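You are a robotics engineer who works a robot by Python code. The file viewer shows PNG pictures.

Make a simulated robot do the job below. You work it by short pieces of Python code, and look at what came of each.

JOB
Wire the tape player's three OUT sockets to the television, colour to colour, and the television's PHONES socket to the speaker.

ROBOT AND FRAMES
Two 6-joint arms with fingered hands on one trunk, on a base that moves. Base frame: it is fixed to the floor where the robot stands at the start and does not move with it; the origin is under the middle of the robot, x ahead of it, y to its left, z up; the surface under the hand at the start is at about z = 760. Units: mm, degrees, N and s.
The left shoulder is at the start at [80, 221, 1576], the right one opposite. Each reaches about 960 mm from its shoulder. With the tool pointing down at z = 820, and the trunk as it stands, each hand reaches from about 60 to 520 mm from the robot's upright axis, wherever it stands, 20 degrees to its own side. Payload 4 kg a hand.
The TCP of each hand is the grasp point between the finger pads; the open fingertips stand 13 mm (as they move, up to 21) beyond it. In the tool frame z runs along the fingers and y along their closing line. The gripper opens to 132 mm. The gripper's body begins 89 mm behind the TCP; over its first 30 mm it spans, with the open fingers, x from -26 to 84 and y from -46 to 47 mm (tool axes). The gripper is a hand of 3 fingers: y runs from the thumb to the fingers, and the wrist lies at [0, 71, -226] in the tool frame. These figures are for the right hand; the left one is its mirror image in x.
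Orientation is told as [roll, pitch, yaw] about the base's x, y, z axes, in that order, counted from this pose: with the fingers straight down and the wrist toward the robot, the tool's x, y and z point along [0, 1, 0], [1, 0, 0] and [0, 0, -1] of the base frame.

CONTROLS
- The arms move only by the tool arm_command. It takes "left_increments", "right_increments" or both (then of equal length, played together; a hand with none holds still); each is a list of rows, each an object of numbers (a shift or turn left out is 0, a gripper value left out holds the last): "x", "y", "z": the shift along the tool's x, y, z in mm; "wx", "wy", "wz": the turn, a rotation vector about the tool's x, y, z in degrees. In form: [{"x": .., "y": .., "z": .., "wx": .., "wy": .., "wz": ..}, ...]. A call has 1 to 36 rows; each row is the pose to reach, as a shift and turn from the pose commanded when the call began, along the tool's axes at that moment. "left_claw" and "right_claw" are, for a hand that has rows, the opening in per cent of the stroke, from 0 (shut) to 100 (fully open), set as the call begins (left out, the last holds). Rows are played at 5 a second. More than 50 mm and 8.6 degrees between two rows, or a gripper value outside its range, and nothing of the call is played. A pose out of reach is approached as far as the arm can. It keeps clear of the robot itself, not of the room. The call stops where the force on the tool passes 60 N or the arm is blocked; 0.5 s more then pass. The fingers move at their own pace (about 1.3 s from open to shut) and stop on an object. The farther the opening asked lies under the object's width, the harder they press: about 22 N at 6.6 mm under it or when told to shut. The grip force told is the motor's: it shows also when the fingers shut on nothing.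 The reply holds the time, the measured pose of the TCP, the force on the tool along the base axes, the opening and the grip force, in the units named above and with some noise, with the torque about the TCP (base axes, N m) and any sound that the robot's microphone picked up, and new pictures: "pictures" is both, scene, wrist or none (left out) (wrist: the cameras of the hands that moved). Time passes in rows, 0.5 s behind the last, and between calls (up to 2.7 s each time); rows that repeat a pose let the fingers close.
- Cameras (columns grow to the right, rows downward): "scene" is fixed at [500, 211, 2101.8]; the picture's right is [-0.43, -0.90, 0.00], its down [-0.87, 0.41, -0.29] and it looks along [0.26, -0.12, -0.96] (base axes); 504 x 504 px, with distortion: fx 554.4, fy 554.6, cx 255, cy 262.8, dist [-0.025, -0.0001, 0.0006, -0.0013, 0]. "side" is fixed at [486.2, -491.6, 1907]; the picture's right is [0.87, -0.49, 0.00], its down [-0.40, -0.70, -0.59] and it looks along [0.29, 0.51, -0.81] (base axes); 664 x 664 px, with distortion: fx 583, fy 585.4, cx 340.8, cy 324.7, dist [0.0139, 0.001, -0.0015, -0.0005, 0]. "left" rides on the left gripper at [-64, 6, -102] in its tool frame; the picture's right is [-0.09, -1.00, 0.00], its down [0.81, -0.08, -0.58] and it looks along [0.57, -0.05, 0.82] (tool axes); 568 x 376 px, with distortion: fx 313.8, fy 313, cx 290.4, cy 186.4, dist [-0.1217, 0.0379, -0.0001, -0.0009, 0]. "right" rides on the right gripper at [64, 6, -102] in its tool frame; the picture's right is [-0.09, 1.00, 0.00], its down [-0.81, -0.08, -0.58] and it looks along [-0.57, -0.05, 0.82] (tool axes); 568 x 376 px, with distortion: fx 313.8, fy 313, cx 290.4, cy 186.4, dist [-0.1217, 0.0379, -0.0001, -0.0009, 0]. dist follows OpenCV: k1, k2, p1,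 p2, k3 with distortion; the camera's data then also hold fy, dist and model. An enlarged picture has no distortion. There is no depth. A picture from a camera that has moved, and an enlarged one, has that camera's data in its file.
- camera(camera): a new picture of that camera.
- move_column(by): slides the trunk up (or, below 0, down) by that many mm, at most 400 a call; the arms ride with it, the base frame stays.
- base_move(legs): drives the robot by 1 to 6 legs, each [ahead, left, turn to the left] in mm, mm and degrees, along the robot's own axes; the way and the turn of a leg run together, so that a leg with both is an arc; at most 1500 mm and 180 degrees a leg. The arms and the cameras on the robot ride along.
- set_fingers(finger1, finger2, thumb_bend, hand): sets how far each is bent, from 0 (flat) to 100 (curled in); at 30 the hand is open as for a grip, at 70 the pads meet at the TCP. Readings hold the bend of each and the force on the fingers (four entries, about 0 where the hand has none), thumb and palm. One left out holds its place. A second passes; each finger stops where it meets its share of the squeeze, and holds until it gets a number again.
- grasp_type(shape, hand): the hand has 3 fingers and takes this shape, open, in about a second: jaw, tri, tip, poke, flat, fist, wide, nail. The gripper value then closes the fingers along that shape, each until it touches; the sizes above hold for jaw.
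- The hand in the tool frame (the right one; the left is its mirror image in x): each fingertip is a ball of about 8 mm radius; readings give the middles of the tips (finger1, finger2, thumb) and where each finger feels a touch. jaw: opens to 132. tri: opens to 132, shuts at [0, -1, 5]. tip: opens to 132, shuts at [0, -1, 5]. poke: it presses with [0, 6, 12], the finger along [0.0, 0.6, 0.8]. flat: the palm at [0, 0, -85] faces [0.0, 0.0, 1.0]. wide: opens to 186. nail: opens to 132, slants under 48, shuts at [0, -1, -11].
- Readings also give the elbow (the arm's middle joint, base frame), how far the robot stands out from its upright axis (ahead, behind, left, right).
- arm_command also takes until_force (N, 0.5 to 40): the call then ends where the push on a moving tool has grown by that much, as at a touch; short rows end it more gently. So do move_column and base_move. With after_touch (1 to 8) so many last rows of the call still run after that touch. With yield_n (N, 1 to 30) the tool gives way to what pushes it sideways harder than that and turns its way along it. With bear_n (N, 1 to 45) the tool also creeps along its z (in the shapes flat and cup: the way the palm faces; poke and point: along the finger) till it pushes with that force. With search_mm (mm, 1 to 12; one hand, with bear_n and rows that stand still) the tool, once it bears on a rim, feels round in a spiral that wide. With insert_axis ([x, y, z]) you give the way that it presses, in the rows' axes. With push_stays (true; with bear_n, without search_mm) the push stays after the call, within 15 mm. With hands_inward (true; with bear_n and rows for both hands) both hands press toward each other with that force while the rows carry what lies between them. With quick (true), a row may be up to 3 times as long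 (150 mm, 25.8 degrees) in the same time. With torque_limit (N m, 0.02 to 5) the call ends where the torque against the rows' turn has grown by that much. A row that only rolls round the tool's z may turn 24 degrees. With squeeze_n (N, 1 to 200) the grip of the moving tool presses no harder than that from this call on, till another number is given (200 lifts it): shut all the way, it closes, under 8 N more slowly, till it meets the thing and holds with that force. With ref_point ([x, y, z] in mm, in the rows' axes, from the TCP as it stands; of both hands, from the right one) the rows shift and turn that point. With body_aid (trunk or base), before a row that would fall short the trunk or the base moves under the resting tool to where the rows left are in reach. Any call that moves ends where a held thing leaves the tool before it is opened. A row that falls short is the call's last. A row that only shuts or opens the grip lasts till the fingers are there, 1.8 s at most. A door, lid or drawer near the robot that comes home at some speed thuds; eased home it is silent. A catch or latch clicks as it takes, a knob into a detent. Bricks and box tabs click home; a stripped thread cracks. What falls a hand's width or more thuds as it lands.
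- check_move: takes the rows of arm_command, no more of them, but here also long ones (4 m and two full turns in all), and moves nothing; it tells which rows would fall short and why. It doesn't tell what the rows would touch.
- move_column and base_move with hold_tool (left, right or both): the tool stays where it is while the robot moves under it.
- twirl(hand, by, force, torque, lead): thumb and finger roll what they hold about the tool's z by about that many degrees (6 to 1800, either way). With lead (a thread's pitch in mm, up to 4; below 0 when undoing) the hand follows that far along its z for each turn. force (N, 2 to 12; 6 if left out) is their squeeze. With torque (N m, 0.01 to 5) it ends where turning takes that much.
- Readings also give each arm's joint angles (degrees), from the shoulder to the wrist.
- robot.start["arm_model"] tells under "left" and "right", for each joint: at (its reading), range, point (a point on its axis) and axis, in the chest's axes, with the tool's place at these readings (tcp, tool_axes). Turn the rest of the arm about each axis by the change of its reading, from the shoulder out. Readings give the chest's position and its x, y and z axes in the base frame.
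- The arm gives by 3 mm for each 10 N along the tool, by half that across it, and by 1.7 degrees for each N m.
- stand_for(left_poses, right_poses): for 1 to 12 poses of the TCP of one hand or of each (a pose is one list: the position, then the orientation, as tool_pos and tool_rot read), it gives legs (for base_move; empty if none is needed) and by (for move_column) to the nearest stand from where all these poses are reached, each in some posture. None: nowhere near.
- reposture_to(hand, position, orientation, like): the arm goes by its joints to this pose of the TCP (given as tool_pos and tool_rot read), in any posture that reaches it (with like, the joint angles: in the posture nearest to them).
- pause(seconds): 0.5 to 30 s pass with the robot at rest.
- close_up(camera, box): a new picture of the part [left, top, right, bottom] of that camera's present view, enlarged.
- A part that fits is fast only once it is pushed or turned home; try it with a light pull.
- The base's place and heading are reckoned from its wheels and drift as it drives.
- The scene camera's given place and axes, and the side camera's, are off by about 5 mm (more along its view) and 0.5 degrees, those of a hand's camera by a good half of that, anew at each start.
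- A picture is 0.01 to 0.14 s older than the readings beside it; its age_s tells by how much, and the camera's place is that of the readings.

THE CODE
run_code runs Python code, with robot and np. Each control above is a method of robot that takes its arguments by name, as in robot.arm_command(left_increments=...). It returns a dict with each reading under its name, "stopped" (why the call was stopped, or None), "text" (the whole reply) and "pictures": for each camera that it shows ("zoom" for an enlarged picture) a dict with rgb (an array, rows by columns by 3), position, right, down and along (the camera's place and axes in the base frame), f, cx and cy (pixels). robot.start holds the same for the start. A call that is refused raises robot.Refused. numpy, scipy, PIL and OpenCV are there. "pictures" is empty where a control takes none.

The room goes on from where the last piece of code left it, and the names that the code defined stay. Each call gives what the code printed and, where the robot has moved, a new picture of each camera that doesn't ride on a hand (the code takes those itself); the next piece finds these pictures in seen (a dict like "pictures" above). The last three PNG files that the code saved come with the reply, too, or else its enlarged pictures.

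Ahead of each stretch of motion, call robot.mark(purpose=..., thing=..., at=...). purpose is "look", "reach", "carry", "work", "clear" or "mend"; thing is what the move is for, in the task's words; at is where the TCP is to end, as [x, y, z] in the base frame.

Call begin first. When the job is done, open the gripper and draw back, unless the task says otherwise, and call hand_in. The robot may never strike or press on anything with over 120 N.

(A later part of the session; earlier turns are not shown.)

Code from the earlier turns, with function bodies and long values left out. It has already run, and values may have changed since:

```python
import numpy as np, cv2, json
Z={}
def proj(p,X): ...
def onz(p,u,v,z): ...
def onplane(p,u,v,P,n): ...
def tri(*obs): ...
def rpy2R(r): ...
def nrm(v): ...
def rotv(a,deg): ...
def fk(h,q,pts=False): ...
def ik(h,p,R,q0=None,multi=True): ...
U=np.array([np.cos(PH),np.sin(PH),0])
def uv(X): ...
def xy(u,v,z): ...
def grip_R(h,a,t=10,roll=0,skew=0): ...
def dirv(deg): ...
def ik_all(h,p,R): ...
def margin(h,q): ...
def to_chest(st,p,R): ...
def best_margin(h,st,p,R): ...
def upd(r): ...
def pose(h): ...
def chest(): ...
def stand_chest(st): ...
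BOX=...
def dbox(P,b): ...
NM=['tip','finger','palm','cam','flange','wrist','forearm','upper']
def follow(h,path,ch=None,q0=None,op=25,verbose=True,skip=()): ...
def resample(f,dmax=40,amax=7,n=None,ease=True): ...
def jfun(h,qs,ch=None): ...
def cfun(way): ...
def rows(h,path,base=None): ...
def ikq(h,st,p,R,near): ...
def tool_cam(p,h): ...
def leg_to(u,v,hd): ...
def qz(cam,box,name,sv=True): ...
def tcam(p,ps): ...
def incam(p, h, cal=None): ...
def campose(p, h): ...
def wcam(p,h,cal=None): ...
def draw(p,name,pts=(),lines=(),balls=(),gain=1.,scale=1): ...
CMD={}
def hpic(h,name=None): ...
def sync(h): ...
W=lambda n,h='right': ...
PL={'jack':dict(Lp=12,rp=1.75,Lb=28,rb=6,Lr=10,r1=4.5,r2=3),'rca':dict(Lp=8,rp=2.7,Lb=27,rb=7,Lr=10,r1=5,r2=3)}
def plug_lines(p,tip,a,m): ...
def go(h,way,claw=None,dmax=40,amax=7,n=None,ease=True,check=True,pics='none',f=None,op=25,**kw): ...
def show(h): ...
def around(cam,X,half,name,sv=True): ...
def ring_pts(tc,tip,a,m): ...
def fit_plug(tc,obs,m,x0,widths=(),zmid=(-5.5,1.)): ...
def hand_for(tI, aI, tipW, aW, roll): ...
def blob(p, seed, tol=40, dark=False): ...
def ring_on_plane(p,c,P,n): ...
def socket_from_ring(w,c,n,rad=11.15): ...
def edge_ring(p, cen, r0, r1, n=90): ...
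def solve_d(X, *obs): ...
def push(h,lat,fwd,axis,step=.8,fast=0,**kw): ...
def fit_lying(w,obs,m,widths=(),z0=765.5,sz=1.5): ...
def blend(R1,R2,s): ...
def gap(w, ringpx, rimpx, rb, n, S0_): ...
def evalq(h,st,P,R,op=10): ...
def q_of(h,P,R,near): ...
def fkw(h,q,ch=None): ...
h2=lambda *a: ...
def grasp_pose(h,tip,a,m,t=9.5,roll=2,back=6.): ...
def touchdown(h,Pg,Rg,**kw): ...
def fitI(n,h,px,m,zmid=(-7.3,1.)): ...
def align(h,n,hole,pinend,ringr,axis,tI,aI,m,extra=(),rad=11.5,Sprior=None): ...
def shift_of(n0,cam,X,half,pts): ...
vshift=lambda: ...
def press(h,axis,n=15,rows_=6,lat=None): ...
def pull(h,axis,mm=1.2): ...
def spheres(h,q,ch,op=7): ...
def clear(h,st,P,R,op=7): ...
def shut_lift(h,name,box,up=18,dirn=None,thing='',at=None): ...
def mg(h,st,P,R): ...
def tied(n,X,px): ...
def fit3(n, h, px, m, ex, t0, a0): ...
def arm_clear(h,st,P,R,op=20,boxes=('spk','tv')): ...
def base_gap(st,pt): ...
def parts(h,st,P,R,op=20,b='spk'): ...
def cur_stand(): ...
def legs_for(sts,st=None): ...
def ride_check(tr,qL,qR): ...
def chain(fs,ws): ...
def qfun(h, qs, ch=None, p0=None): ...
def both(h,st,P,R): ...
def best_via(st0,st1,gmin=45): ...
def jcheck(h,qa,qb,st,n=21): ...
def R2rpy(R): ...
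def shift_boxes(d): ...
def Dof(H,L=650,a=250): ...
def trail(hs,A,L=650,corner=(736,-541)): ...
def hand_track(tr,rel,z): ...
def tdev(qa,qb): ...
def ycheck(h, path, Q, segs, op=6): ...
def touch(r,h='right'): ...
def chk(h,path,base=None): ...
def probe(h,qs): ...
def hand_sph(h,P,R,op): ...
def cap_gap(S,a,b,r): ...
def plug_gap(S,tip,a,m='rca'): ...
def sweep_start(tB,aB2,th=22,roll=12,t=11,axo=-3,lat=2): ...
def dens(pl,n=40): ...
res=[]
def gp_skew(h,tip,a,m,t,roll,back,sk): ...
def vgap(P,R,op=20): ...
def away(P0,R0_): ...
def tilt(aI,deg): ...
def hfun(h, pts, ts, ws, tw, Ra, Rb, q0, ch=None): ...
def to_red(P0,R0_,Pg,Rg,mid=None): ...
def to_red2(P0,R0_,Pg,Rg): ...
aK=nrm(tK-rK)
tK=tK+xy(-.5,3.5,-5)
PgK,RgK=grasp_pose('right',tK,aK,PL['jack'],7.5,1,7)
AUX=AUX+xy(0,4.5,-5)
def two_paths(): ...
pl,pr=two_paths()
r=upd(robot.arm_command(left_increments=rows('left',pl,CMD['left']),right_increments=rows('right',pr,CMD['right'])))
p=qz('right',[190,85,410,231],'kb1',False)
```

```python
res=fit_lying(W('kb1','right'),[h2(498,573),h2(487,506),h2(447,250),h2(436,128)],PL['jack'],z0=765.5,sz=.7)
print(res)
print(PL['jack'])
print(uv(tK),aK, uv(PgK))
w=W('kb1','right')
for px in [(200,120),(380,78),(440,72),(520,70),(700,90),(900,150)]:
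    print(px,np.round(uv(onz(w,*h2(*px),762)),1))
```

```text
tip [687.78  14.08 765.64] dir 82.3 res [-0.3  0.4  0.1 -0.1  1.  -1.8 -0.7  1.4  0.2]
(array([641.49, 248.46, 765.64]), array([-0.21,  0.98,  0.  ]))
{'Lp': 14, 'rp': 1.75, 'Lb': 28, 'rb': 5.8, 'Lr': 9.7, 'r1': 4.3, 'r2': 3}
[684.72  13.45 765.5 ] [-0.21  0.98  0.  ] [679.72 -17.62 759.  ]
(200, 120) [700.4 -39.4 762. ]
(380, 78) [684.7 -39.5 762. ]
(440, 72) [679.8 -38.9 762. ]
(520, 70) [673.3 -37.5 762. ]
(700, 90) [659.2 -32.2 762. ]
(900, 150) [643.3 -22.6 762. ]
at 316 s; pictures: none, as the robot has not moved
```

```python
import dis
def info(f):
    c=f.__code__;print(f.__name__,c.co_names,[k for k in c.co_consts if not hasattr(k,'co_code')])
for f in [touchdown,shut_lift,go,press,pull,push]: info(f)
tK,aK=res
PgK,RgK=grasp_pose('right',tK,aK,PL['jack'],7.5,1,7)
print(uv(PgK))
for t in ([11.9,17.8,-11.6],[-12.6,17.5,-10.5],[0,-18.9,-11.8]):
    X=PgK+RgK@np.array(t);print(np.round(uv(X),1),round(float((tK-X)@aK),1))
dis.dis(touchdown)
```

```text
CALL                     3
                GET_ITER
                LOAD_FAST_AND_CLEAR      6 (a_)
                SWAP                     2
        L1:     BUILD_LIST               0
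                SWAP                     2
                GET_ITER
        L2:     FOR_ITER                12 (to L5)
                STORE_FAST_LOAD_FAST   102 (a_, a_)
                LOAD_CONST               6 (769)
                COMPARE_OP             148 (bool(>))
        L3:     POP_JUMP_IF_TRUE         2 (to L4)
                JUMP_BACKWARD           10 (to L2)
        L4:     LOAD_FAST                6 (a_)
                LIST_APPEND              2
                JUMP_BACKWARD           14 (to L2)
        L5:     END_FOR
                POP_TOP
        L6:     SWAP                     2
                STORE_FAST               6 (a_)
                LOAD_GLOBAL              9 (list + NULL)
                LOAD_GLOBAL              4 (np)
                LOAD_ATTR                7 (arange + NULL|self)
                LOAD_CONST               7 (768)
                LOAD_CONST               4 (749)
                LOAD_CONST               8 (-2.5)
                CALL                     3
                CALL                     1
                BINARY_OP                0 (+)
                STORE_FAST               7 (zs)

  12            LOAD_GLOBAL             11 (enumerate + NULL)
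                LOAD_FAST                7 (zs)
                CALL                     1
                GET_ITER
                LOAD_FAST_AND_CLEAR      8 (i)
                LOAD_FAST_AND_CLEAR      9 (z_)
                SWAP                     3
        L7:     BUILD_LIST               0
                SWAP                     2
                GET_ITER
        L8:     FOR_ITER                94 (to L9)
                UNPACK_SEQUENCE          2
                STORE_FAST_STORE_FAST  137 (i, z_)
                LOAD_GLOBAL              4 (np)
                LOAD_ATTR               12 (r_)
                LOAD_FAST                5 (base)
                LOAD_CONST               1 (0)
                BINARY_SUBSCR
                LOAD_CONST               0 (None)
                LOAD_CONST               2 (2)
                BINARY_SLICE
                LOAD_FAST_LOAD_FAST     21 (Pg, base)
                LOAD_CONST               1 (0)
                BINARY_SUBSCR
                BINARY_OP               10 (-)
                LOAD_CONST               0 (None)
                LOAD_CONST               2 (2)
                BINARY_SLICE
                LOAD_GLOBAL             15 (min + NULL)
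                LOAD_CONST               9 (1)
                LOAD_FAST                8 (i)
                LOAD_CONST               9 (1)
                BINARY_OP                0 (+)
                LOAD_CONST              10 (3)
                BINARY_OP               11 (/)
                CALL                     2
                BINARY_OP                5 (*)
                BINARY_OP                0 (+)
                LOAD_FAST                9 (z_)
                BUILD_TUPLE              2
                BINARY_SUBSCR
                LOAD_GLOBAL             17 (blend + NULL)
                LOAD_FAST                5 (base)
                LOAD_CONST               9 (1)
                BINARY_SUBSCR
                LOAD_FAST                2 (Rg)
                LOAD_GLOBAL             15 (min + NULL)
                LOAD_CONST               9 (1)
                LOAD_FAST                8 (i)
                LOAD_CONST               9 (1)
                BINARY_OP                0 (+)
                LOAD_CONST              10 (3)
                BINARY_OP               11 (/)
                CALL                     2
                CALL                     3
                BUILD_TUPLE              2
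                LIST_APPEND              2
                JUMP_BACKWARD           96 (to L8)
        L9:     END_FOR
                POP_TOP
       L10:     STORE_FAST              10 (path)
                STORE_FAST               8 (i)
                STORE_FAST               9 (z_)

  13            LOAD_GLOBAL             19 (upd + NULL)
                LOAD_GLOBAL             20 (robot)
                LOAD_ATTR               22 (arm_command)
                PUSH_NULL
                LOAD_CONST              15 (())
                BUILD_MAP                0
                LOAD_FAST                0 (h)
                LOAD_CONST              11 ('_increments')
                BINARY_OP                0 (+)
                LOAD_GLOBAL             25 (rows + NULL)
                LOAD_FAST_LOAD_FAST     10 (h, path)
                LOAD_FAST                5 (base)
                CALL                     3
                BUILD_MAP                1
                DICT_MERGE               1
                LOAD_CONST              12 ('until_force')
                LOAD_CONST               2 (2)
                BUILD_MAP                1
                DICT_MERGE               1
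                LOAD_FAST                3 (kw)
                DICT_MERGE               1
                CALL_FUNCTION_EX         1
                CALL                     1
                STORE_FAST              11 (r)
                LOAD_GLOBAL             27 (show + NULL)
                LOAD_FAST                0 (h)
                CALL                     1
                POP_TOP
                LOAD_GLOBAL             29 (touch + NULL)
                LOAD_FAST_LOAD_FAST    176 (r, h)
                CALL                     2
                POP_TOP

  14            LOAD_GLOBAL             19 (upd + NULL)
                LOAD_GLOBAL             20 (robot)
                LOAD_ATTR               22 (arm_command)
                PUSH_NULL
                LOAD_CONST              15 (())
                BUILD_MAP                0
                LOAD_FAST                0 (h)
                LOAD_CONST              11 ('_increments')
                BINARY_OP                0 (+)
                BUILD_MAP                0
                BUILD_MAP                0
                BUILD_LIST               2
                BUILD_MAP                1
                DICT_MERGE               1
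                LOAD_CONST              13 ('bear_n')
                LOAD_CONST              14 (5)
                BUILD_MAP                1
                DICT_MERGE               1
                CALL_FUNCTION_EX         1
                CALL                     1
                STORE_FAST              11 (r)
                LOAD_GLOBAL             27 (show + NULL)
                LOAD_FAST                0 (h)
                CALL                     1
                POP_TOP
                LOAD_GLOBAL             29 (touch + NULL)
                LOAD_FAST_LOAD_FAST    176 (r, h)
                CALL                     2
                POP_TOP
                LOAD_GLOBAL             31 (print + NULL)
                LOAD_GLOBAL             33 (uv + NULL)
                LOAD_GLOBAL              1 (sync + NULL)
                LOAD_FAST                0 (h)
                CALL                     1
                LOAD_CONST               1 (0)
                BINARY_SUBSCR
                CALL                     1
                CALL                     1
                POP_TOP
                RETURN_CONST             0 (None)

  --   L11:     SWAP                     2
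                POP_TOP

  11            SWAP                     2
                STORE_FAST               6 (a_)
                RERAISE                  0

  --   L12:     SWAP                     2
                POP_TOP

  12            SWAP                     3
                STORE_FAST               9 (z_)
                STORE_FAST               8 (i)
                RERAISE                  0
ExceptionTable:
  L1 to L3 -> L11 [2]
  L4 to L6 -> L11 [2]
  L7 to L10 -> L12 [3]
at 316 s; pictures: none, as the robot has not moved
```

```python
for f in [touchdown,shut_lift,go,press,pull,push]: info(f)
print(uv(PgK))
for t in ([11.9,17.8,-11.6],[-12.6,17.5,-10.5],[0,-18.9,-11.8]):
    X=PgK+RgK@np.array(t);print(np.round(uv(X),1),round(float((tK-X)@aK),1))
```

```text
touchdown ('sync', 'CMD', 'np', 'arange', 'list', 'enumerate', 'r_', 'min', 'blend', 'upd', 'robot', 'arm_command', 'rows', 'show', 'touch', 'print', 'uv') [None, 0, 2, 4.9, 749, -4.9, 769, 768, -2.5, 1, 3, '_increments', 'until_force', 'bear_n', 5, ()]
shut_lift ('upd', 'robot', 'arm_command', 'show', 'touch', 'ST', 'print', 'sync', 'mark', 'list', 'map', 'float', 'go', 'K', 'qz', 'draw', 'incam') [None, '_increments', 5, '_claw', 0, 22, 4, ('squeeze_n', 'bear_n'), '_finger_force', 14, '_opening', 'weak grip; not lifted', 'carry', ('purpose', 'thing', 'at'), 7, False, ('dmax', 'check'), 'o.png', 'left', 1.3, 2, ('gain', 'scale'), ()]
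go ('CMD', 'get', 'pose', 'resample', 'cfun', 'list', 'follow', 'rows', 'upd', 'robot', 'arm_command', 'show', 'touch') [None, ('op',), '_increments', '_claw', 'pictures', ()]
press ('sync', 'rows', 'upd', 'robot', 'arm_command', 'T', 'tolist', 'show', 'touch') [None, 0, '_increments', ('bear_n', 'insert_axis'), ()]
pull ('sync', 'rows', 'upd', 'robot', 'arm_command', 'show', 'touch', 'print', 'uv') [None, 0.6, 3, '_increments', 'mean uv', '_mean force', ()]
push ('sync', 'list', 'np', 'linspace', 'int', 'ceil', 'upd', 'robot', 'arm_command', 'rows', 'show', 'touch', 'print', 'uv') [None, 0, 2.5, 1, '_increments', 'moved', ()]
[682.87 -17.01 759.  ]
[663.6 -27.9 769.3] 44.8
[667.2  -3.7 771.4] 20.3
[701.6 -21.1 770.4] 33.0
at 316 s; pictures: none, as the robot has not moved
```

```python
robot.mark(purpose='reach',thing='loose black plug of the PHONES lead',at=[float(x) for x in PgK])
base=sync('right');P0,R0=CMD['right']
prof=[(783,1/3,6),(778.2,2/3,6),(773.4,1,6),(768.6,1,6),(764.5,1,6),(762,1,4.5),(761,1,2.2),(760.3,1,0),(758,1,0),(755.5,1,0),(753,1,0),(750.5,1,0)]
path=[]
for z,s,f in prof:
    X=P0+(PgK+f*aK-P0)*s;X[2]=z
    path.append((X,blend(R0,RgK,s)))
r=upd(robot.arm_command(right_increments=rows('right',path,(P0,R0)),until_force=2));show('right');touch(r,'right');print(uv(pose('right')[0]))
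r=upd(robot.arm_command(right_increments=[{},{}],bear_n=5));show('right');touch(r,'right');print(uv(sync('right')[0]))
p=qz('right',[190,110,410,256],'kb2',False)
draw(p,'o.png',gain=2,scale=2)
```

```text
right uv [682.96 -14.99 760.3 ] rpy [-7.7, -1.2, -168.0] F [-0.52 -0.56  0.3 ] M [-0.05 -0.    0.05] open 19.3 grip 0.0 q [-61.9, 21.5, 0.0, 63.5, -36.7, -67.8, -98.0]
   tips [[11.9, 17.8, -11.6], [-12.6, 17.5, -9.9], [0.2, -18.9, -11.8]] ff [0.0, 0.0, 0.0, 0.0, 0.6, 0.0] stopped stopped in row 11 (right hand): the force on the tool changed by as much as was asked; the commanded pose now lies on the row's line, as far along as 
   ['right_touch: [-, -, [4.6, -16.8, -1.1]]']
[682.96 -14.99 760.3 ]
right uv [682.39 -15.1  759.7 ] rpy [-7.8, -1.1, -168.0] F [0.76 1.21 4.3 ] M [ 0.   -0.05  0.05] open 20.1 grip 0.1 q [-61.9, 21.4, 0.0, 63.3, -36.9, -67.6, -97.8]
   tips [[11.9, 17.8, -11.6], [-12.6, 17.5, -9.9], [0.2, -18.9, -11.8]] ff [0.1, 0.0, 0.1, 0.0, 4.0, 0.0] stopped 
   ['right_mean force: [0.46, 0.68, 2.43]', 'right_touch: [-, -, [5.4, -17.4, -1.8]]']
[683.94 -15.99 758.43]
at 319 s; pictures: scene, side, o.png
```

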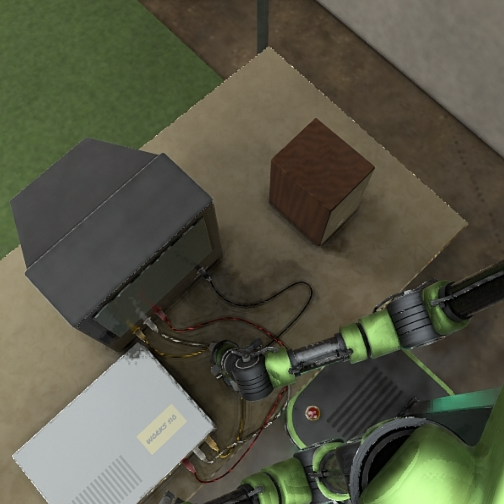

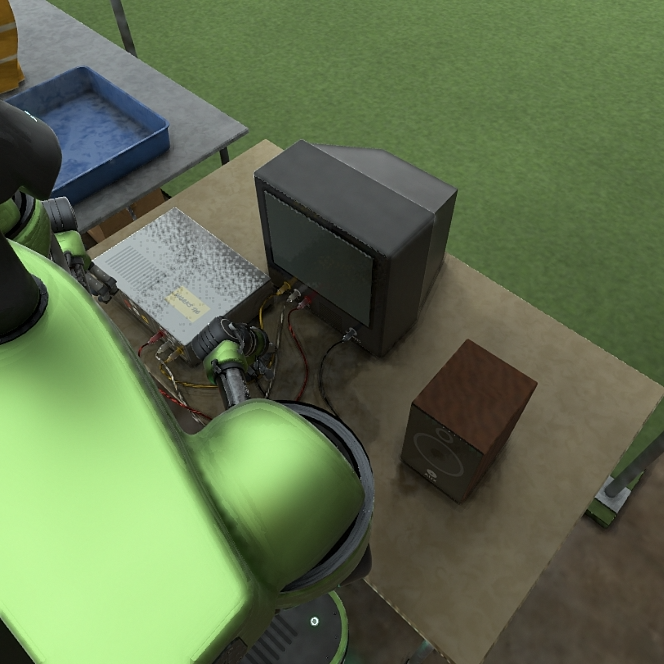

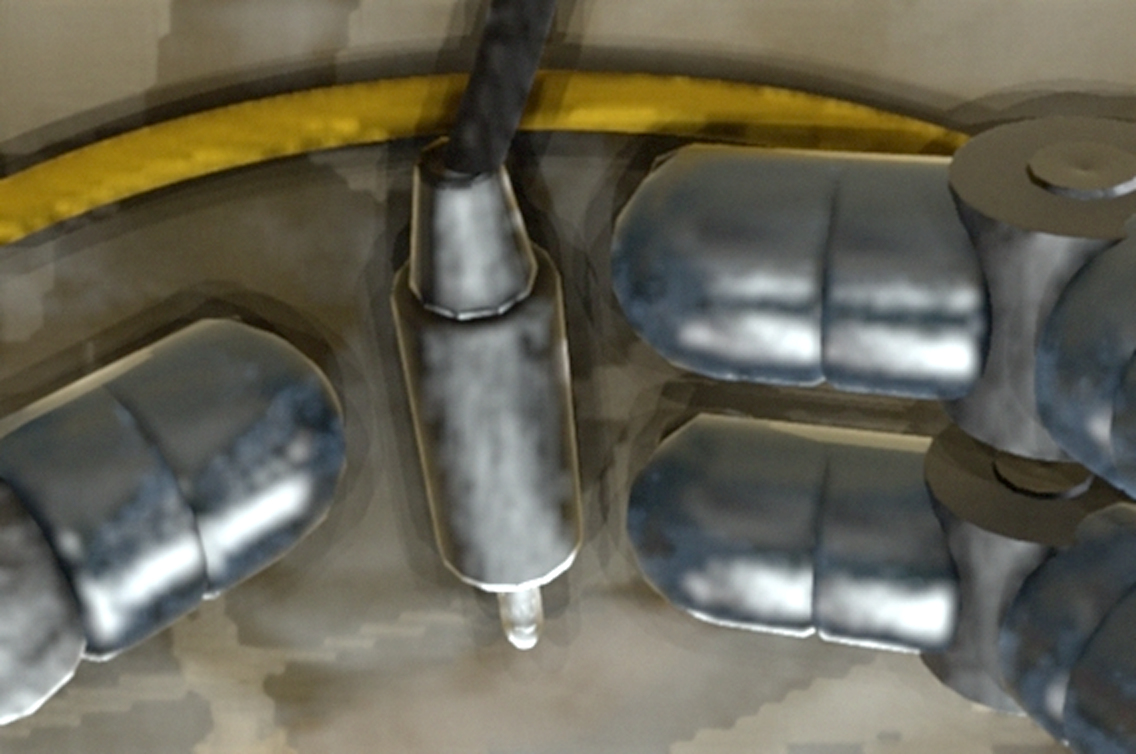

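```python
print(fitI('kb2','right',[(523,650),(513,589),(471,318),(458,180)],'jack',zmid=(-7.3,1.0)))
res=fit_lying(W('kb2','right'),[h2(523,650),h2(513,589),h2(471,318),h2(458,180)],PL['jack'],z0=765.5,sz=.7)
P,R=pose('right')
print(R.T@(res[0]-P),R.T@res[1])
print('plan',RgK.T@(tK-PgK),RgK.T@aK)
print([k for k in Z.keys()][:60])
```

```text
tip [-30.86  -0.05  -3.58] nose-down 8.0 yaw -0.1 mid [ 0.   -0.01 -7.91] res [-0.5 -0.1  0.2  0.7  1.2 -2.7 -0.9  2.  -0.6]
   front finger 5.7 behind the face; rear finger 1.5 beyond the rim
(array([-30.86,  -0.05,  -3.58]), array([-0.99, -0.  ,  0.14]))
tip [688.28  14.33 765.72] dir 82.2 res [-0.4  0.   0.1  0.5  0.9 -2.2 -0.7  1.7  0.3]
[29.01  8.04 -5.58] [0.98 0.2  0.01]
plan [-32.06  -0.6   -2.49] [-0.99 -0.    0.13]
['s_vcr', 's_tv', 's_cab', 's_spk', 's_white', 'c_cab', 'c_spk', 'c_tv', 'c_white', 'left0', 'right0', 'c_vcr', 's_pl', 's_rh', 's_lh', 'c_cross', 's_out', 'c_rh', 'r_f', 's_th', 's_lf', 'r_free', 'l_free', 'r_tips', 's_rh2', 's_aux', 'r1', 'r1_pl', 'r1_tv', 'r2', 'r2_pl', 'r2_tv', 'r2_tips', 's_w', 'c_w', 'right', 'r3', 'r4', 'r5', 'c_g', 'r6', 'r7', 'r8', 'r9', 'r10', 'r11', 'r12', 'r13', 'r14', 'r15', 'r16', 's_g', 'r17', 'r18', 'r19', 'c_g2', 'r20', 'r21', 'r22', 'r23']
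at 319 s; pictures: none, as the robot has not moved
```

```python
R0=np.array([[0,1,0],[1,0,0],[0,0,-1.]])
Pm,Rm=pose('right');Ps,Rs=sync('right')
print(np.round(Rm,3),np.round(Rs,3),uv(Pm),uv(Ps))
print(Rm.T@(res[0]-Pm),Rm.T@res[1])
print(Rs.T@(res[0]-Ps),Rs.T@res[1])
```

```text
[[ 0.2  -0.98 -0.05]
 [-0.97 -0.21  0.13]
 [-0.14  0.02 -0.99]] [[ 0.21 -0.98 -0.05]
 [-0.97 -0.21  0.13]
 [-0.13  0.02 -0.99]] [682.39 -15.1  759.7 ] [683.94 -15.99 758.43]
[-30.51  -1.62  -1.93] [-0.99  0.    0.14]
[-31.32  -0.08  -3.16] [-0.99 -0.    0.13]
at 319 s; pictures: none, as the robot has not moved
```

```python
def brief(f):
    out=[]
    for i in dis.get_instructions(f):
        if i.opname.startswith(('LOAD','STORE','BINARY_OP','CALL','COMPARE','POP_JUMP')):
            out.append((i.argrepr if i.argrepr else i.opname).replace(' + NULL','').replace('|self',''))
    print(f.__name__,':',' '.join(out))
for f in [shut_lift,hand_for,go,hfun,cfun,tilt,chk]: brief(f)
print(uv(AUX))
```

```text
shut_lift : upd robot arm_command () h '_increments' + 5 * h '_claw' + 0 22 4 ('squeeze_n', 'bear_n') CALL_FUNCTION_EX CALL r show h CALL touch r, h CALL ST h '_finger_force' + 14 bool(<) to L1 ST h '_opening' + 4 bool(<) to L2 print 'weak grip; not lifted' CALL sync h CALL p0, R_ robot mark 'carry' thing list map float at CALL CALL ('purpose', 'thing', 'at') CALL_KW go h, p0 K up * + dirn to L3 dirn 0 + R_ 7 False ('dmax', 'check') CALL_KW r qz h, box name False CALL p draw incam p, h CALL 'o.png' h 'left' bool(==) to L6 1.3 2 2 ('gain', 'scale') CALL_KW
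hand_for : nrm np array (0, 0, 1.0) CALL aI, aI 2 * + CALL up np stack aI, up np cross aI, up CALL 1 CALL A nrm aW CALL aW rotv aW, roll CALL nrm K aW, aW K @ * - CALL @ k np stack aW, k np cross aW, k CALL 1 CALL B B, A T @ R, tipW R, tI @ - R
go : CMD get h CALL to L1 pose h CALL base resample f to L2 cfun base list way CALL + CALL dmax, amax n, ease CALL path check to L3 follow h, path op ('op',) CALL_KW h '_increments' + rows h, path base CALL a claw to L4 claw, a h '_claw' + STORE_SUBSCR upd robot arm_command () 'pictures' pics a kw CALL_FUNCTION_EX CALL r None CMD h STORE_SUBSCR show h CALL touch r, h CALL r
hfun : ch to L1 chest CALL ch PchipInterpolator ts np array pts CALL CALL sp PchipInterpolator tw np array ws float CALL CALL sw np array q0 float CALL q Rs np linspace 0 1 61 CALL S S s ch h q s sp sw <code object res at 0x7f6472ed8df0, file "code183", line 6> res least_squares res q (0, 1, 3) CALL x x, x q (0, 1, 3) STORE_SUBSCR sw s CALL q 4 None STORE_SLICE Rs append fkw h q ch CALL 1 CALL 0 ('Slerp',) Slerp Slerp S Rot from_matrix np array Rs CALL CALL CALL sl Rot from_matrix Ra, Rs 0 T @ CALL as_rotvec CALL da Rot from_matrix Rb, Rs -1 T @ CALL as_rotvec CALL db da db sl sp <code object <lambda> at 0x7f6472e45610, file "code183", line 11>
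cfun : np array way w w, w 0 w float CALL P way w w, w 1 w Rs range len way CALL 1 - CALL i i Rot from_matrix Rs i 1 + Rs i T @ CALL as_rotvec CALL i rv np array range len way CALL 1 - CALL i i max np linalg norm P i 1 + P i - CALL 200 np linalg norm rv i CALL * 0.001 CALL i CALL 0.7 ** d np r_ 0 np cumsum d CALL d sum CALL / t len way CALL 2 bool(>) to L9 PchipInterpolator t P CALL P <code object <lambda> at 0x7f6473127230, file "code12", line 66> sp Rs rv sp t way <code object f at 0x7f6483bdd080, file "code12", line 67> f f w w i i
tilt : nrm aI np array 0 0 np radians deg CALL CALL + CALL
chk : robot check_move () h '_increments' + rows h, path base to L1 CMD h CALL CALL_FUNCTION_EX 'text' split '\n' CALL t ' | ' join <code object <genexpr> at 0x7f64731f2ab0, file "code145", line 6> t CALL CALL
[ 739.47 -472.75  795.  ]
at 319 s; pictures: none, as the robot has not moved
```

```python
robot.mark(purpose='reach',thing='loose black plug of the PHONES lead',at=[float(x) for x in PgK])
shut_lift('right','kb3',[190,110,410,256],up=22,dirn=-aK*6,thing='black plug to the speaker AUX socket',at=AUX-U*20)
```

```text
right uv [682.35 -15.2  759.6 ] rpy [-7.7, -1.2, -168.0] F [ 0.15 -0.48  3.5 ] M [-0.02 -0.    0.04] open 5.7 grip 4.7 q [-61.9, 21.5, 0.0, 63.3, -36.8, -67.6, -97.9]
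   tips [[11.6, 10.5, -11.3], [-11.8, 10.0, -9.5], [1.0, -12.0, -11.5]] ff [3.5, 3.3, 0.1, 0.0, 7.2, 0.0] stopped 
   ['right_mean force: [0.95, 0.04, 4.44]', 'right_touch: [[9.7, 4.4, -8.9], [-11.0, 5.1, -8.0], [1.3, -6.9, -7.6]]']
weak grip; not lifted
at 321 s; pictures: scene, side, o.png
```

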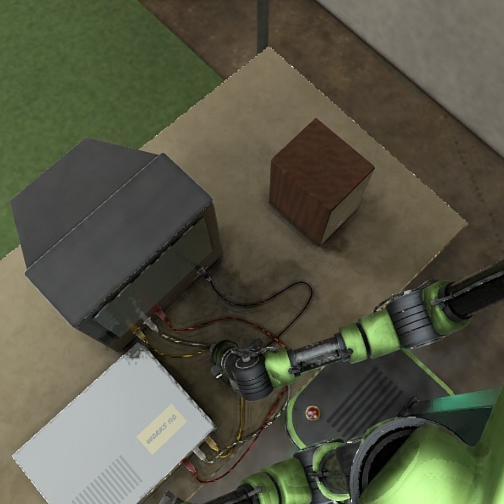

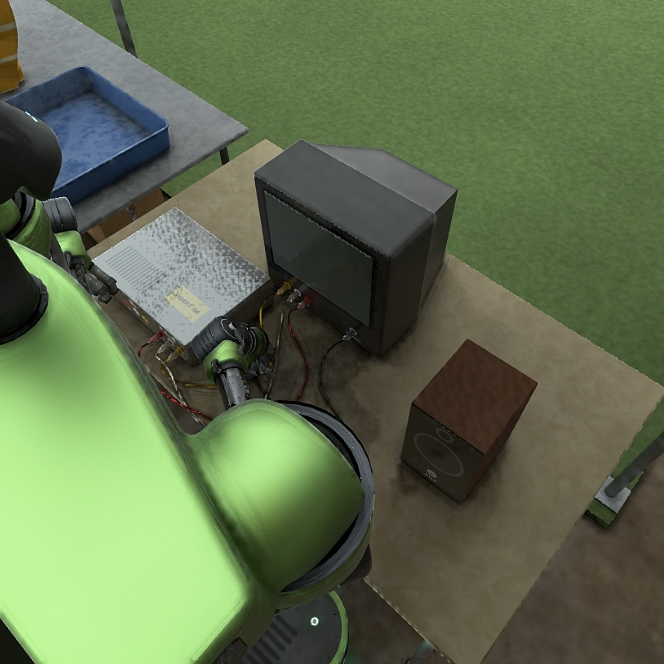

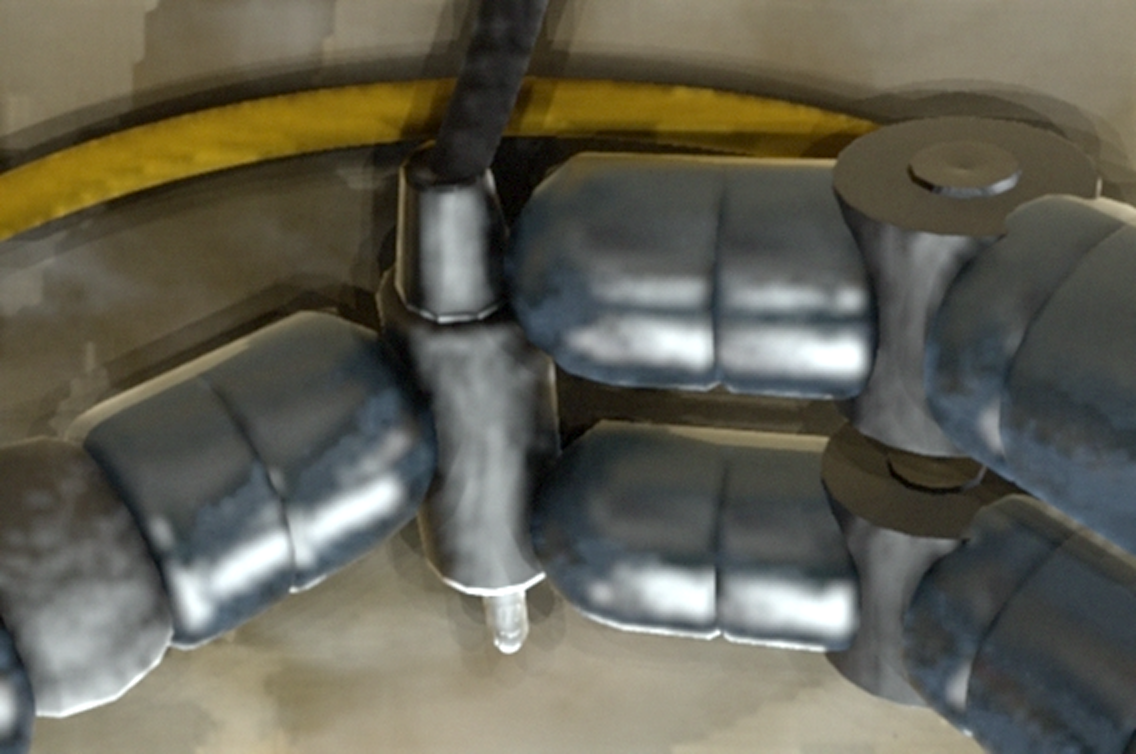

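```python
robot.mark(purpose='mend',thing='black plug: weak pinch, close again',at=[float(x) for x in PgK])
Ps,Rs=sync('right')
path=[(Ps,Rs),(Ps,Rs),(Ps-aK*0.7,Rs),(Ps-aK*1.4,Rs),(Ps-aK*1.4,Rs)]
r=upd(robot.arm_command(right_increments=rows('right',path,(Ps,Rs)),right_claw=15,bear_n=5));show('right');touch(r,'right')
p=qz('right',[190,110,410,256],'kb4',False)
draw(p,'o.png',gain=2,scale=2)
```

```text
right uv [683.05 -16.19 759.1 ] rpy [-7.7, -1.3, -167.9] F [ 0.6  -0.11  2.2 ] M [-0.02  0.02 -0.02] open 15.9 grip 0.7 q [-61.8, 21.3, 0.0, 63.5, -36.8, -67.6, -97.9]
   tips [[11.8, 15.3, -10.8], [-12.5, 15.2, -10.8], [-0.2, -16.3, -13.7]] ff [0.1, 0.1, 0.0, 0.0, 1.3, 0.0] stopped 
   ['right_touch: [-, -, [5.2, -12.7, -3.1]]']
at 323 s; pictures: scene, side, o.png
```

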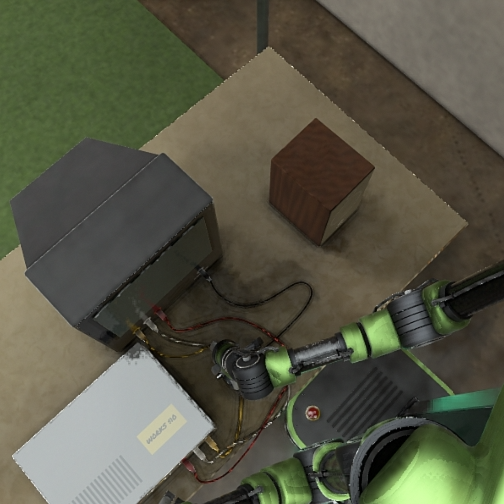

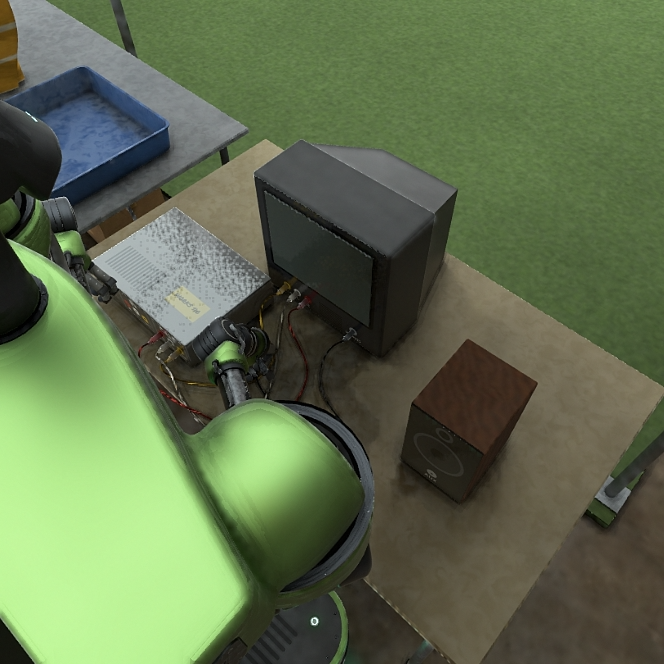

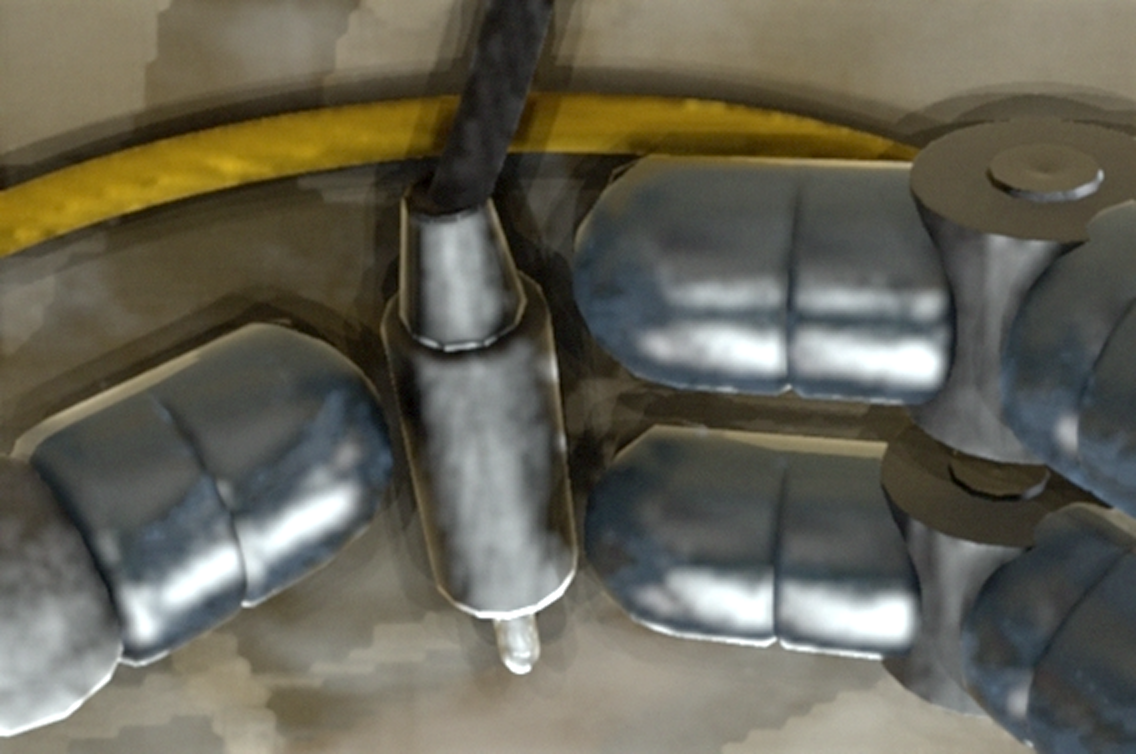

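```python
r=upd(robot.arm_command(right_increments=[{},{}],bear_n=5));show('right');touch(r,'right')
shut_lift('right','kb5',[190,110,410,256],up=22,dirn=-aK*6,thing='black plug to the speaker AUX socket',at=AUX-U*20)
```

```text
right uv [682.96 -16.16 759.1 ] rpy [-7.7, -1.2, -168.0] F [-0.21 -0.56  3.8 ] M [-0.04  0.   -0.03] open 16.4 grip 0.3 q [-61.8, 21.3, 0.0, 63.4, -36.8, -67.6, -97.9]
   tips [[12.0, 15.2, -12.1], [-12.5, 15.2, -10.8], [-0.2, -16.3, -13.7]] ff [0.4, 0.0, 0.0, 0.0, 2.6, 0.0] stopped 
   ['right_mean force: [-0.82, 0.07, 3.48]', 'right_touch: [[16.6, 10.1, -4.5], -, [4.7, -13.9, -2.3]]']
right uv [681.71 -16.66 756.7 ] rpy [-7.6, -1.2, -167.9] F [-1.97 -0.14  6.3 ] M [-0.08  0.07  0.01] open 9.0 grip 21.8 q [-61.8, 21.4, 0.0, 63.1, -36.7, -67.4, -97.9]
   tips [[12.0, 10.8, -12.3], [-11.7, 10.1, -11.8], [0.9, -8.2, -16.4]] ff [7.5, 7.6, 0.1, 0.0, 14.2, 0.1] stopped 
   ['right_mean force: [-1.22, -0.81, 3.32]', 'right_touch: [[10.6, 6.2, -10.1], [-10.0, 4.7, -7.9], [-0.2, -4.0, -11.8]]']
right uv [681.77 -22.64 777.3 ] rpy [-7.7, -1.2, -167.8] F [ 0.39  0.5  -0.6 ] M [-0.02 -0.02  0.02] open 7.1 grip 15.5 q [-61.6, 19.6, 0.0, 69.3, -35.8, -70.7, -100.7]
   tips [[11.9, 10.9, -10.4], [-11.8, 10.1, -10.7], [-0.7, -9.6, -14.9]] ff [5.9, 6.0, 0.1, 0.1, 11.3, 0.0] stopped 
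   ['right_touch: [[9.3, 4.6, -9.2], [-10.2, 4.9, -6.9], [-0.1, -4.2, -11.7]]']
at 326 s; pictures: scene, side, o.png
```

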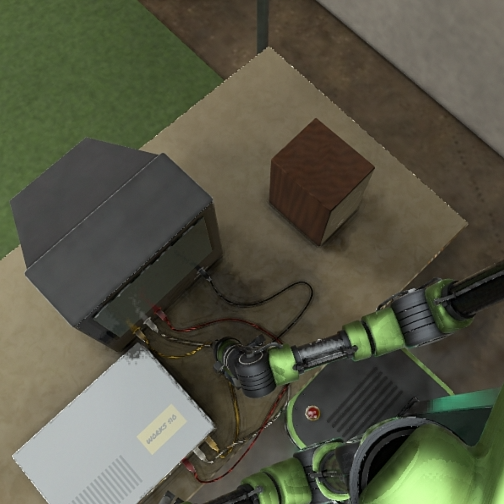

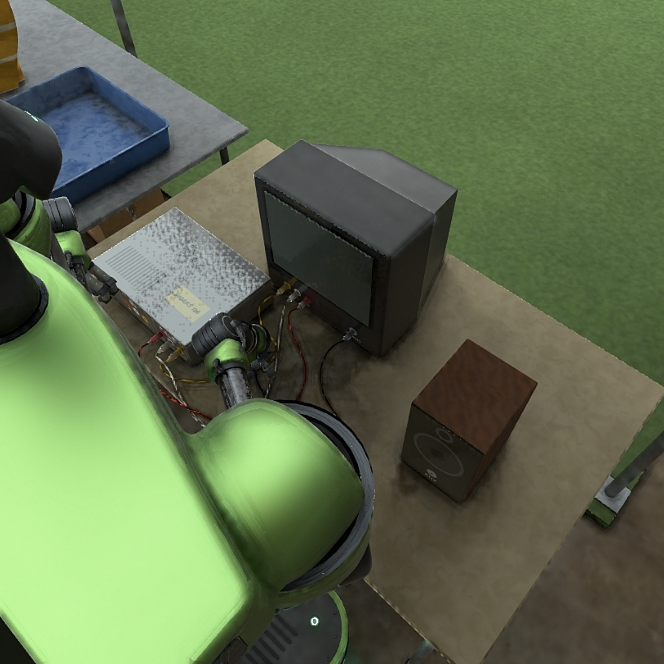

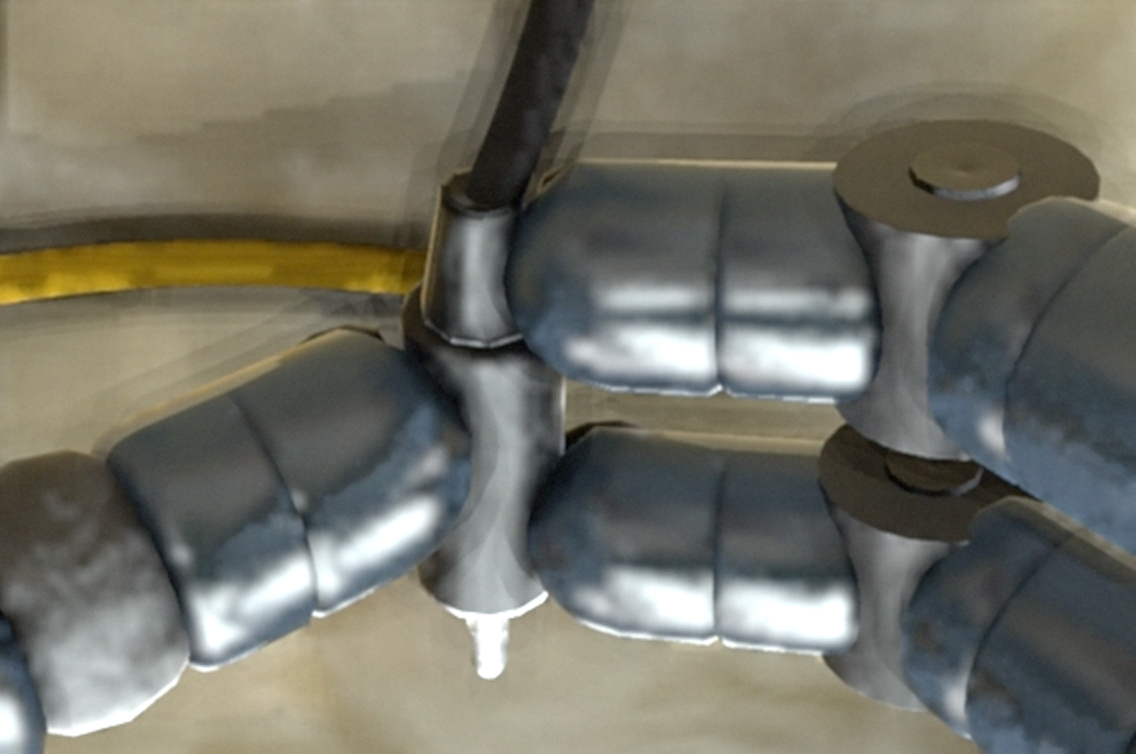

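```python
tI,aI=fitI('kb5','right',[(490,680),(487,618),(478,347),(478,211)],'jack',zmid=(-8.2,.8))
axA=dirv(0.8);print(axA,uv(AUX))
st=cur_stand()
for roll in (35,40,50,60):
    Pf,Rf=hand_for(tI,aI,AUX,axA,roll)
    q=q_of('right',Pf,Rf,[17,-7,0,100,11,-89,-105])
    Pin,Rin=hand_for(tI,aI,AUX+axA*14,axA,roll)
    print(roll,uv(Pf),np.round(q,0) if not isinstance(q,tuple) else q)
    print('   ',parts('right',st,Pin,Rin,7,'spk'))
brief(q_of);brief(follow);brief(align)
```

```text
tip [-33.28  -3.11  -4.55] nose-down 6.8 yaw -4.9 mid [ 0.   -0.23 -8.51] res [-0.4 -0.3  0.2  0.9  0.8 -2.5 -0.6  1.8 -0.4]
   front finger 8.9 behind the face; rear finger 4.7 beyond the rim
[0.93 0.36 0.  ] [ 739.47 -472.75  795.  ]
35 [ 706.75 -468.17  788.22] [  10.  -11.    0.  107.   -4.  -87. -100.]
    (array([  9,  -9, 105,  -4, -87, -99]), 28, {'tip0': 0, 'finger1': 0, 'palm2': 0, 'cam3': 50, 'flange4': 0, 'wrist5': 6, 'forearm6': 67})
40 [ 706.74 -467.59  788.68] [  13.  -11.    0.  105.    2.  -87. -103.]
    (array([  12,   -8,  103,    1,  -87, -102]), 28, {'tip0': 0, 'finger1': 0, 'palm2': 0, 'cam3': 50, 'flange4': 0, 'wrist5': 4, 'forearm6': 66})
50 [ 706.73 -466.58  789.75] [  19.   -9.    0.  101.   12.  -87. -109.]
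    (array([  18,   -7,   99,   12,  -87, -107]), 28, {'tip0': 0, 'finger1': 0, 'palm2': 1, 'cam3': 50, 'flange4': 7, 'wrist5': 5, 'forearm6': 66})
60 [ 706.71 -465.77  790.98] [  24.   -7.    0.   95.   21.  -89. -114.]
    (array([  23,   -5,   92,   21,  -88, -112]), 27, {'tip0': 0, 'finger1': 0, 'palm2': 2, 'cam3': 51, 'flange4': 18, 'wrist5': 25})
q_of : chest CALL c, Rc ik_all h, Rc T P, c - @ Rc T R @ CALL qs np array near float CALL near min qs a a near a near - 180 + 360 % + 180 - a near <code object <lambda> at 0x7f6472e2a0d0, file "code63", line 9> ('key',) CALL_KW a
follow : ch to L1 chest CALL ch np array q0 to L2 ST h '_joint angles' + q0 float CALL q Q worst enumerate path CALL i p, R ik_all h, ch 1 T p, ch 0 - @ ch 1 T R @ CALL qs qs to L5 print '  row' i 'out of reach' CALL Q append q CALL qs a a q a q - 180 + 360 % + 180 - qs a min qs q <code object <lambda> at 0x7f6473121590, file "code12", line 32> ('key',) CALL_KW qn np abs qn q - CALL max CALL 30 bool(>) to L8 i 0 bool(>) to L8 print '  row' i 'jump' qn q - round CALL CALL qn q Q append q CALL spheres h q ch, op CALL S uv S None None None 3 CALL Pu BOX b dbox Pu BOX b CALL S None None 3 - d 'tip' S None None 4 0 == 'rest' S None None 4 0 > grp mask np where mask CALL 0 d mask argmin CALL j d j worst get b grp (1000000000.0,) CALL 0 bool(<) to L11 round float d j CALL CALL NM int S j 4 CALL i worst b grp STORE_SUBSCR np array Q CALL Q verbose to L20 Q a a margin h, a CALL mg a print ' ' h len path CALL 'rows; joint margin %.0f at row %d' min mg CALL np argmin mg CALL % 'min|q6| %.0f' np abs Q None None 5 CALL min CALL % 'end' Q -1 IDX round CALL worst items CALL k v k v v 0 60 bool(<) to L18 k 0 ':' + v 1 + v 0 v 2 v k CALL Q a a v k
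align : W n, h CALL w h2 hole CALL_FUNCTION_EX hp ringr to L1 edge_ring Z n hp 0 2 + ringr INTRINSIC_LIST_TO_TUPLE CALL_FUNCTION_EX c socket_from_ring w, c axis, rad CALL Sw e onplane w hp Sw axis INTRINSIC_LIST_TO_TUPLE CALL_FUNCTION_EX Sw onplane w hp Sprior axis INTRINSIC_LIST_TO_TUPLE CALL_FUNCTION_EX Sw 0 e c campose Z n h CALL P R P R tI, aI PL m 'rp' * - @ + tc np linalg norm tc w 'position' - CALL dist h2 pinend CALL_FUNCTION_EX pe np linalg norm proj w tc PL m 'rp' nrm np cross w 'right' tc w 'position' - CALL CALL * + CALL 0 proj w tc CALL 0 - CALL rpx pe 0 rpx - pc ray w pc INTRINSIC_LIST_TO_TUPLE CALL_FUNCTION_EX o dd o dd dist * + t2 nrm Sw o - CALL ds print 'socket' uv Sw CALL 'fit %.2f n=%d' e len c CALL % 'd by plug fit' uv Sw t2 - CALL 'plug axis' uv R aI @ CALL CALL Sw dd ds extra t2 <code object res at 0x55cc9ca94470, file "code76", line 11> res least_squares res 0 0 CALL s Sw ds s x 0 * + S t2 dd s x 1 * + t print 'depth corr' s x 'res' s fun round 1 CALL 'socket' uv S CALL 'd' uv S t - CALL CALL S t - S
at 326 s; pictures: none, as the robot has not moved
```

```python
print(BOX,NM)
def rep(Pq,Rq):
    q=q_of('right',Pq,Rq,[17,-7,0,100,11,-89,-105])
    S=spheres('right',q,chest(),7);Pu=uv(S[:,:3]);out={}
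    for b in ('spk','table'):
        if b not in BOX: continue
        d=dbox(Pu,BOX[b])-S[:,3]
        out[b]={NM[int(g)]:round(float(d[S[:,4]==g].min()),1) for g in np.unique(S[:,4]) if d[S[:,4]==g].min()<60}
    return np.round(q).astype(int),out
for roll in (50,55,60,65):
  for tl in (0,1.5):
    Pin,Rin=hand_for(tI,tilt(aI,tl),AUX+axA*14,axA,roll)
    print(roll,tl,*rep(Pin,Rin))
Pin,Rin=hand_for(tI,aI,AUX+axA*14,axA,55)
q=q_of('right',Pin,Rin,[17,-7,0,100,11,-89,-105]);S=spheres('right',q,chest(),7)
for s_ in S:
    if s_[4]<=5: print(NM[int(s_[4])],np.round(uv(s_[:3])),np.round(Rin.T@(s_[:3]-Pin)),s_[3])
```

```text
{'tv': ([np.float64(895.5), np.float64(-217.0), np.float64(760.0)], [np.int64(1260), np.int64(139), np.int64(1125)]), 'vcr': ([np.int64(604), np.int64(87), np.int64(760)], [np.int64(861), np.int64(438), np.int64(856)]), 'spk': ([np.int64(738), np.int64(-551), np.int64(760)], [np.int64(921), np.int64(-399), np.int64(1002)]), 'table': ([np.int64(522), np.int64(-747), np.int64(700)], [np.int64(1255), np.int64(598), np.int64(760)]), 'phones': ([np.float64(845.0), np.float64(-143.5), np.float64(799.0)], [np.float64(897.0), np.float64(-130.5), np.float64(811.0)])} ['tip', 'finger', 'palm', 'cam', 'flange', 'wrist', 'forearm', 'upper']
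50 0 [  19   -7    0   99   12  -87 -108] {'spk': {'tip': -1.0, 'finger': 0.4, 'palm': 1.2, 'cam': 50.7, 'flange': 8.0, 'wrist': 5.6}, 'table': {'tip': 14.1, 'finger': 7.1, 'palm': 58.1}}
50 1.5 [  19   -8    0  100   12  -86 -107] {'spk': {'tip': -0.9, 'finger': 0.7, 'palm': 3.9, 'cam': 53.3, 'flange': 10.4, 'wrist': 10.2}, 'table': {'tip': 13.6, 'finger': 6.5, 'palm': 57.4}}
55 0 [  21   -6    0   96   17  -88 -110] {'spk': {'tip': -1.0, 'finger': 0.3, 'palm': 1.8, 'cam': 50.7, 'flange': 13.0, 'wrist': 14.1}, 'table': {'tip': 11.4, 'finger': 1.6, 'palm': 49.9}}
55 1.5 [  21   -7    0   97   17  -86 -110] {'spk': {'tip': -0.9, 'finger': 0.6, 'palm': 4.2, 'cam': 53.3, 'flange': 15.0, 'wrist': 17.5}, 'table': {'tip': 10.9, 'finger': 1.1, 'palm': 49.3}}
60 0 [  24   -5    0   93   21  -88 -113] {'spk': {'tip': -1.0, 'finger': 0.3, 'palm': 2.9, 'cam': 51.1, 'flange': 18.2, 'wrist': 25.6}, 'table': {'tip': 8.7, 'finger': -3.7, 'palm': 41.4}}
60 1.5 [  24   -6    0   93   22  -87 -112] {'spk': {'tip': -0.9, 'finger': 0.6, 'palm': 5.3, 'cam': 53.5, 'flange': 19.8, 'wrist': 27.9}, 'table': {'tip': 8.3, 'finger': -4.1, 'palm': 40.9}}
65 0 [  26   -4    0   89   26  -89 -115] {'spk': {'tip': -1.0, 'finger': 0.3, 'palm': 3.6, 'cam': 51.7, 'flange': 23.1, 'wrist': 38.0}, 'table': {'tip': 6.2, 'finger': -8.8, 'palm': 32.7, 'cam': 56.4}}
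65 1.5 [  26   -4    0   90   26  -88 -114] {'spk': {'tip': -0.9, 'finger': 0.6, 'palm': 6.0, 'cam': 54.0, 'flange': 24.4, 'wrist': 39.6}, 'table': {'tip': 5.9, 'finger': -9.2, 'palm': 32.2, 'cam': 55.1}}
tip [ 707. -468.  803.] [ 12.  11. -11.] 8.5
tip [ 706. -467.  811.] [ 12.  18. -14.] 8.5
tip [ 705. -465.  818.] [ 12.  25. -16.] 8.5
tip [ 704. -463.  825.] [ 12.  32. -19.] 8.5
finger [ 704. -463.  825.] [ 12.  32. -19.] 10.0
finger [ 703. -465.  833.] [ 12.  36. -25.] 10.0
finger [ 702. -467.  840.] [ 12.  41. -31.] 10.0
finger [ 701. -470.  848.] [ 12.  46. -38.] 10.0
finger [ 699. -472.  855.] [ 12.  51. -44.] 10.0
finger [ 699. -472.  855.] [ 12.  51. -44.] 11.0
finger [ 699. -484.  858.] [ 12.  47. -55.] 11.0
finger [ 698. -495.  861.] [ 12.  43. -67.] 11.0
finger [ 697. -507.  864.] [ 12.  38. -78.] 11.0
finger [ 696. -519.  868.] [ 12.  34. -90.] 11.0
tip [ 730. -469.  807.] [-12.  11. -11.] 8.5
tip [ 730. -467.  814.] [-12.  18. -14.] 8.5
tip [ 729. -465.  821.] [-12.  25. -16.] 8.5
tip [ 728. -464.  828.] [-12.  32. -19.] 8.5
finger [ 728. -464.  828.] [-12.  32. -19.] 10.0
finger [ 727. -466.  836.] [-12.  36. -25.] 10.0
finger [ 725. -468.  843.] [-12.  41. -31.] 10.0
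finger [ 724. -470.  851.] [-12.  46. -38.] 10.0
finger [ 723. -473.  859.] [-12.  51. -44.] 10.0
finger [ 723. -473.  859.] [-12.  51. -44.] 11.0
finger [ 722. -484.  862.] [-12.  47. -55.] 11.0
finger [ 722. -496.  865.] [-12.  43. -67.] 11.0
finger [ 721. -508.  868.] [-12.  38. -78.] 11.0
finger [ 720. -520.  871.] [-12.  34. -90.] 11.0
tip [ 720. -483.  790.] [ -0. -10. -14.] 8.5
tip [ 720. -490.  787.] [ -0. -17. -18.] 8.5
tip [ 721. -497.  783.] [ -0. -24. -21.] 8.5
tip [ 721. -504.  780.] [ -0. -30. -25.] 8.5
finger [ 721. -504.  780.] [ -0. -30. -25.] 10.0
finger [ 721. -512.  778.] [ -0. -36. -30.] 10.0
finger [ 721. -519.  776.] [ -0. -42. -35.] 10.0
finger [ 721. -527.  774.] [ -0. -48. -41.] 10.0
finger [ 721. -535.  773.] [ -0. -54. -46.] 10.0
finger [ 721. -535.  773.] [ -0. -54. -46.] 11.0
finger [ 719. -541.  783.] [ -0. -49. -57.] 11.0
finger [ 718. -547.  793.] [ -0. -44. -68.] 11.0
finger [ 716. -553.  804.] [ -0. -39. -79.] 11.0
finger [ 714. -559.  814.] [ -0. -34. -90.] 11.0
palm [ 711. -569.  838.] [  -0.  -20. -112.] 28.0
palm [ 709. -557.  854.] [  -0.    0. -112.] 28.0
palm [ 707. -546.  870.] [  -0.   20. -112.] 28.0
cam [ 668. -555.  855.] [  40.    6. -115.] 19.0
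cam [ 641. -552.  850.] [  68.    6. -112.] 19.0
flange [ 704. -584.  882.] [  -0.    8. -150.] 34.0
flange [ 701. -590.  906.] [  -0.   24. -169.] 34.0
flange [ 697. -596.  929.] [  -0.   40. -188.] 34.0
flange [ 694. -603.  953.] [  -0.   55. -207.] 34.0
flange [ 690. -609.  977.] [  -0.   71. -226.] 34.0
wrist [ 682. -631.  969.] [   9.   53. -241.] 39.0
wrist [ 690. -609.  976.] [   0.   71. -226.] 39.0
wrist [ 699. -587.  983.] [  -9.   89. -211.] 39.0
at 326 s; pictures: none, as the robot has not moved
```

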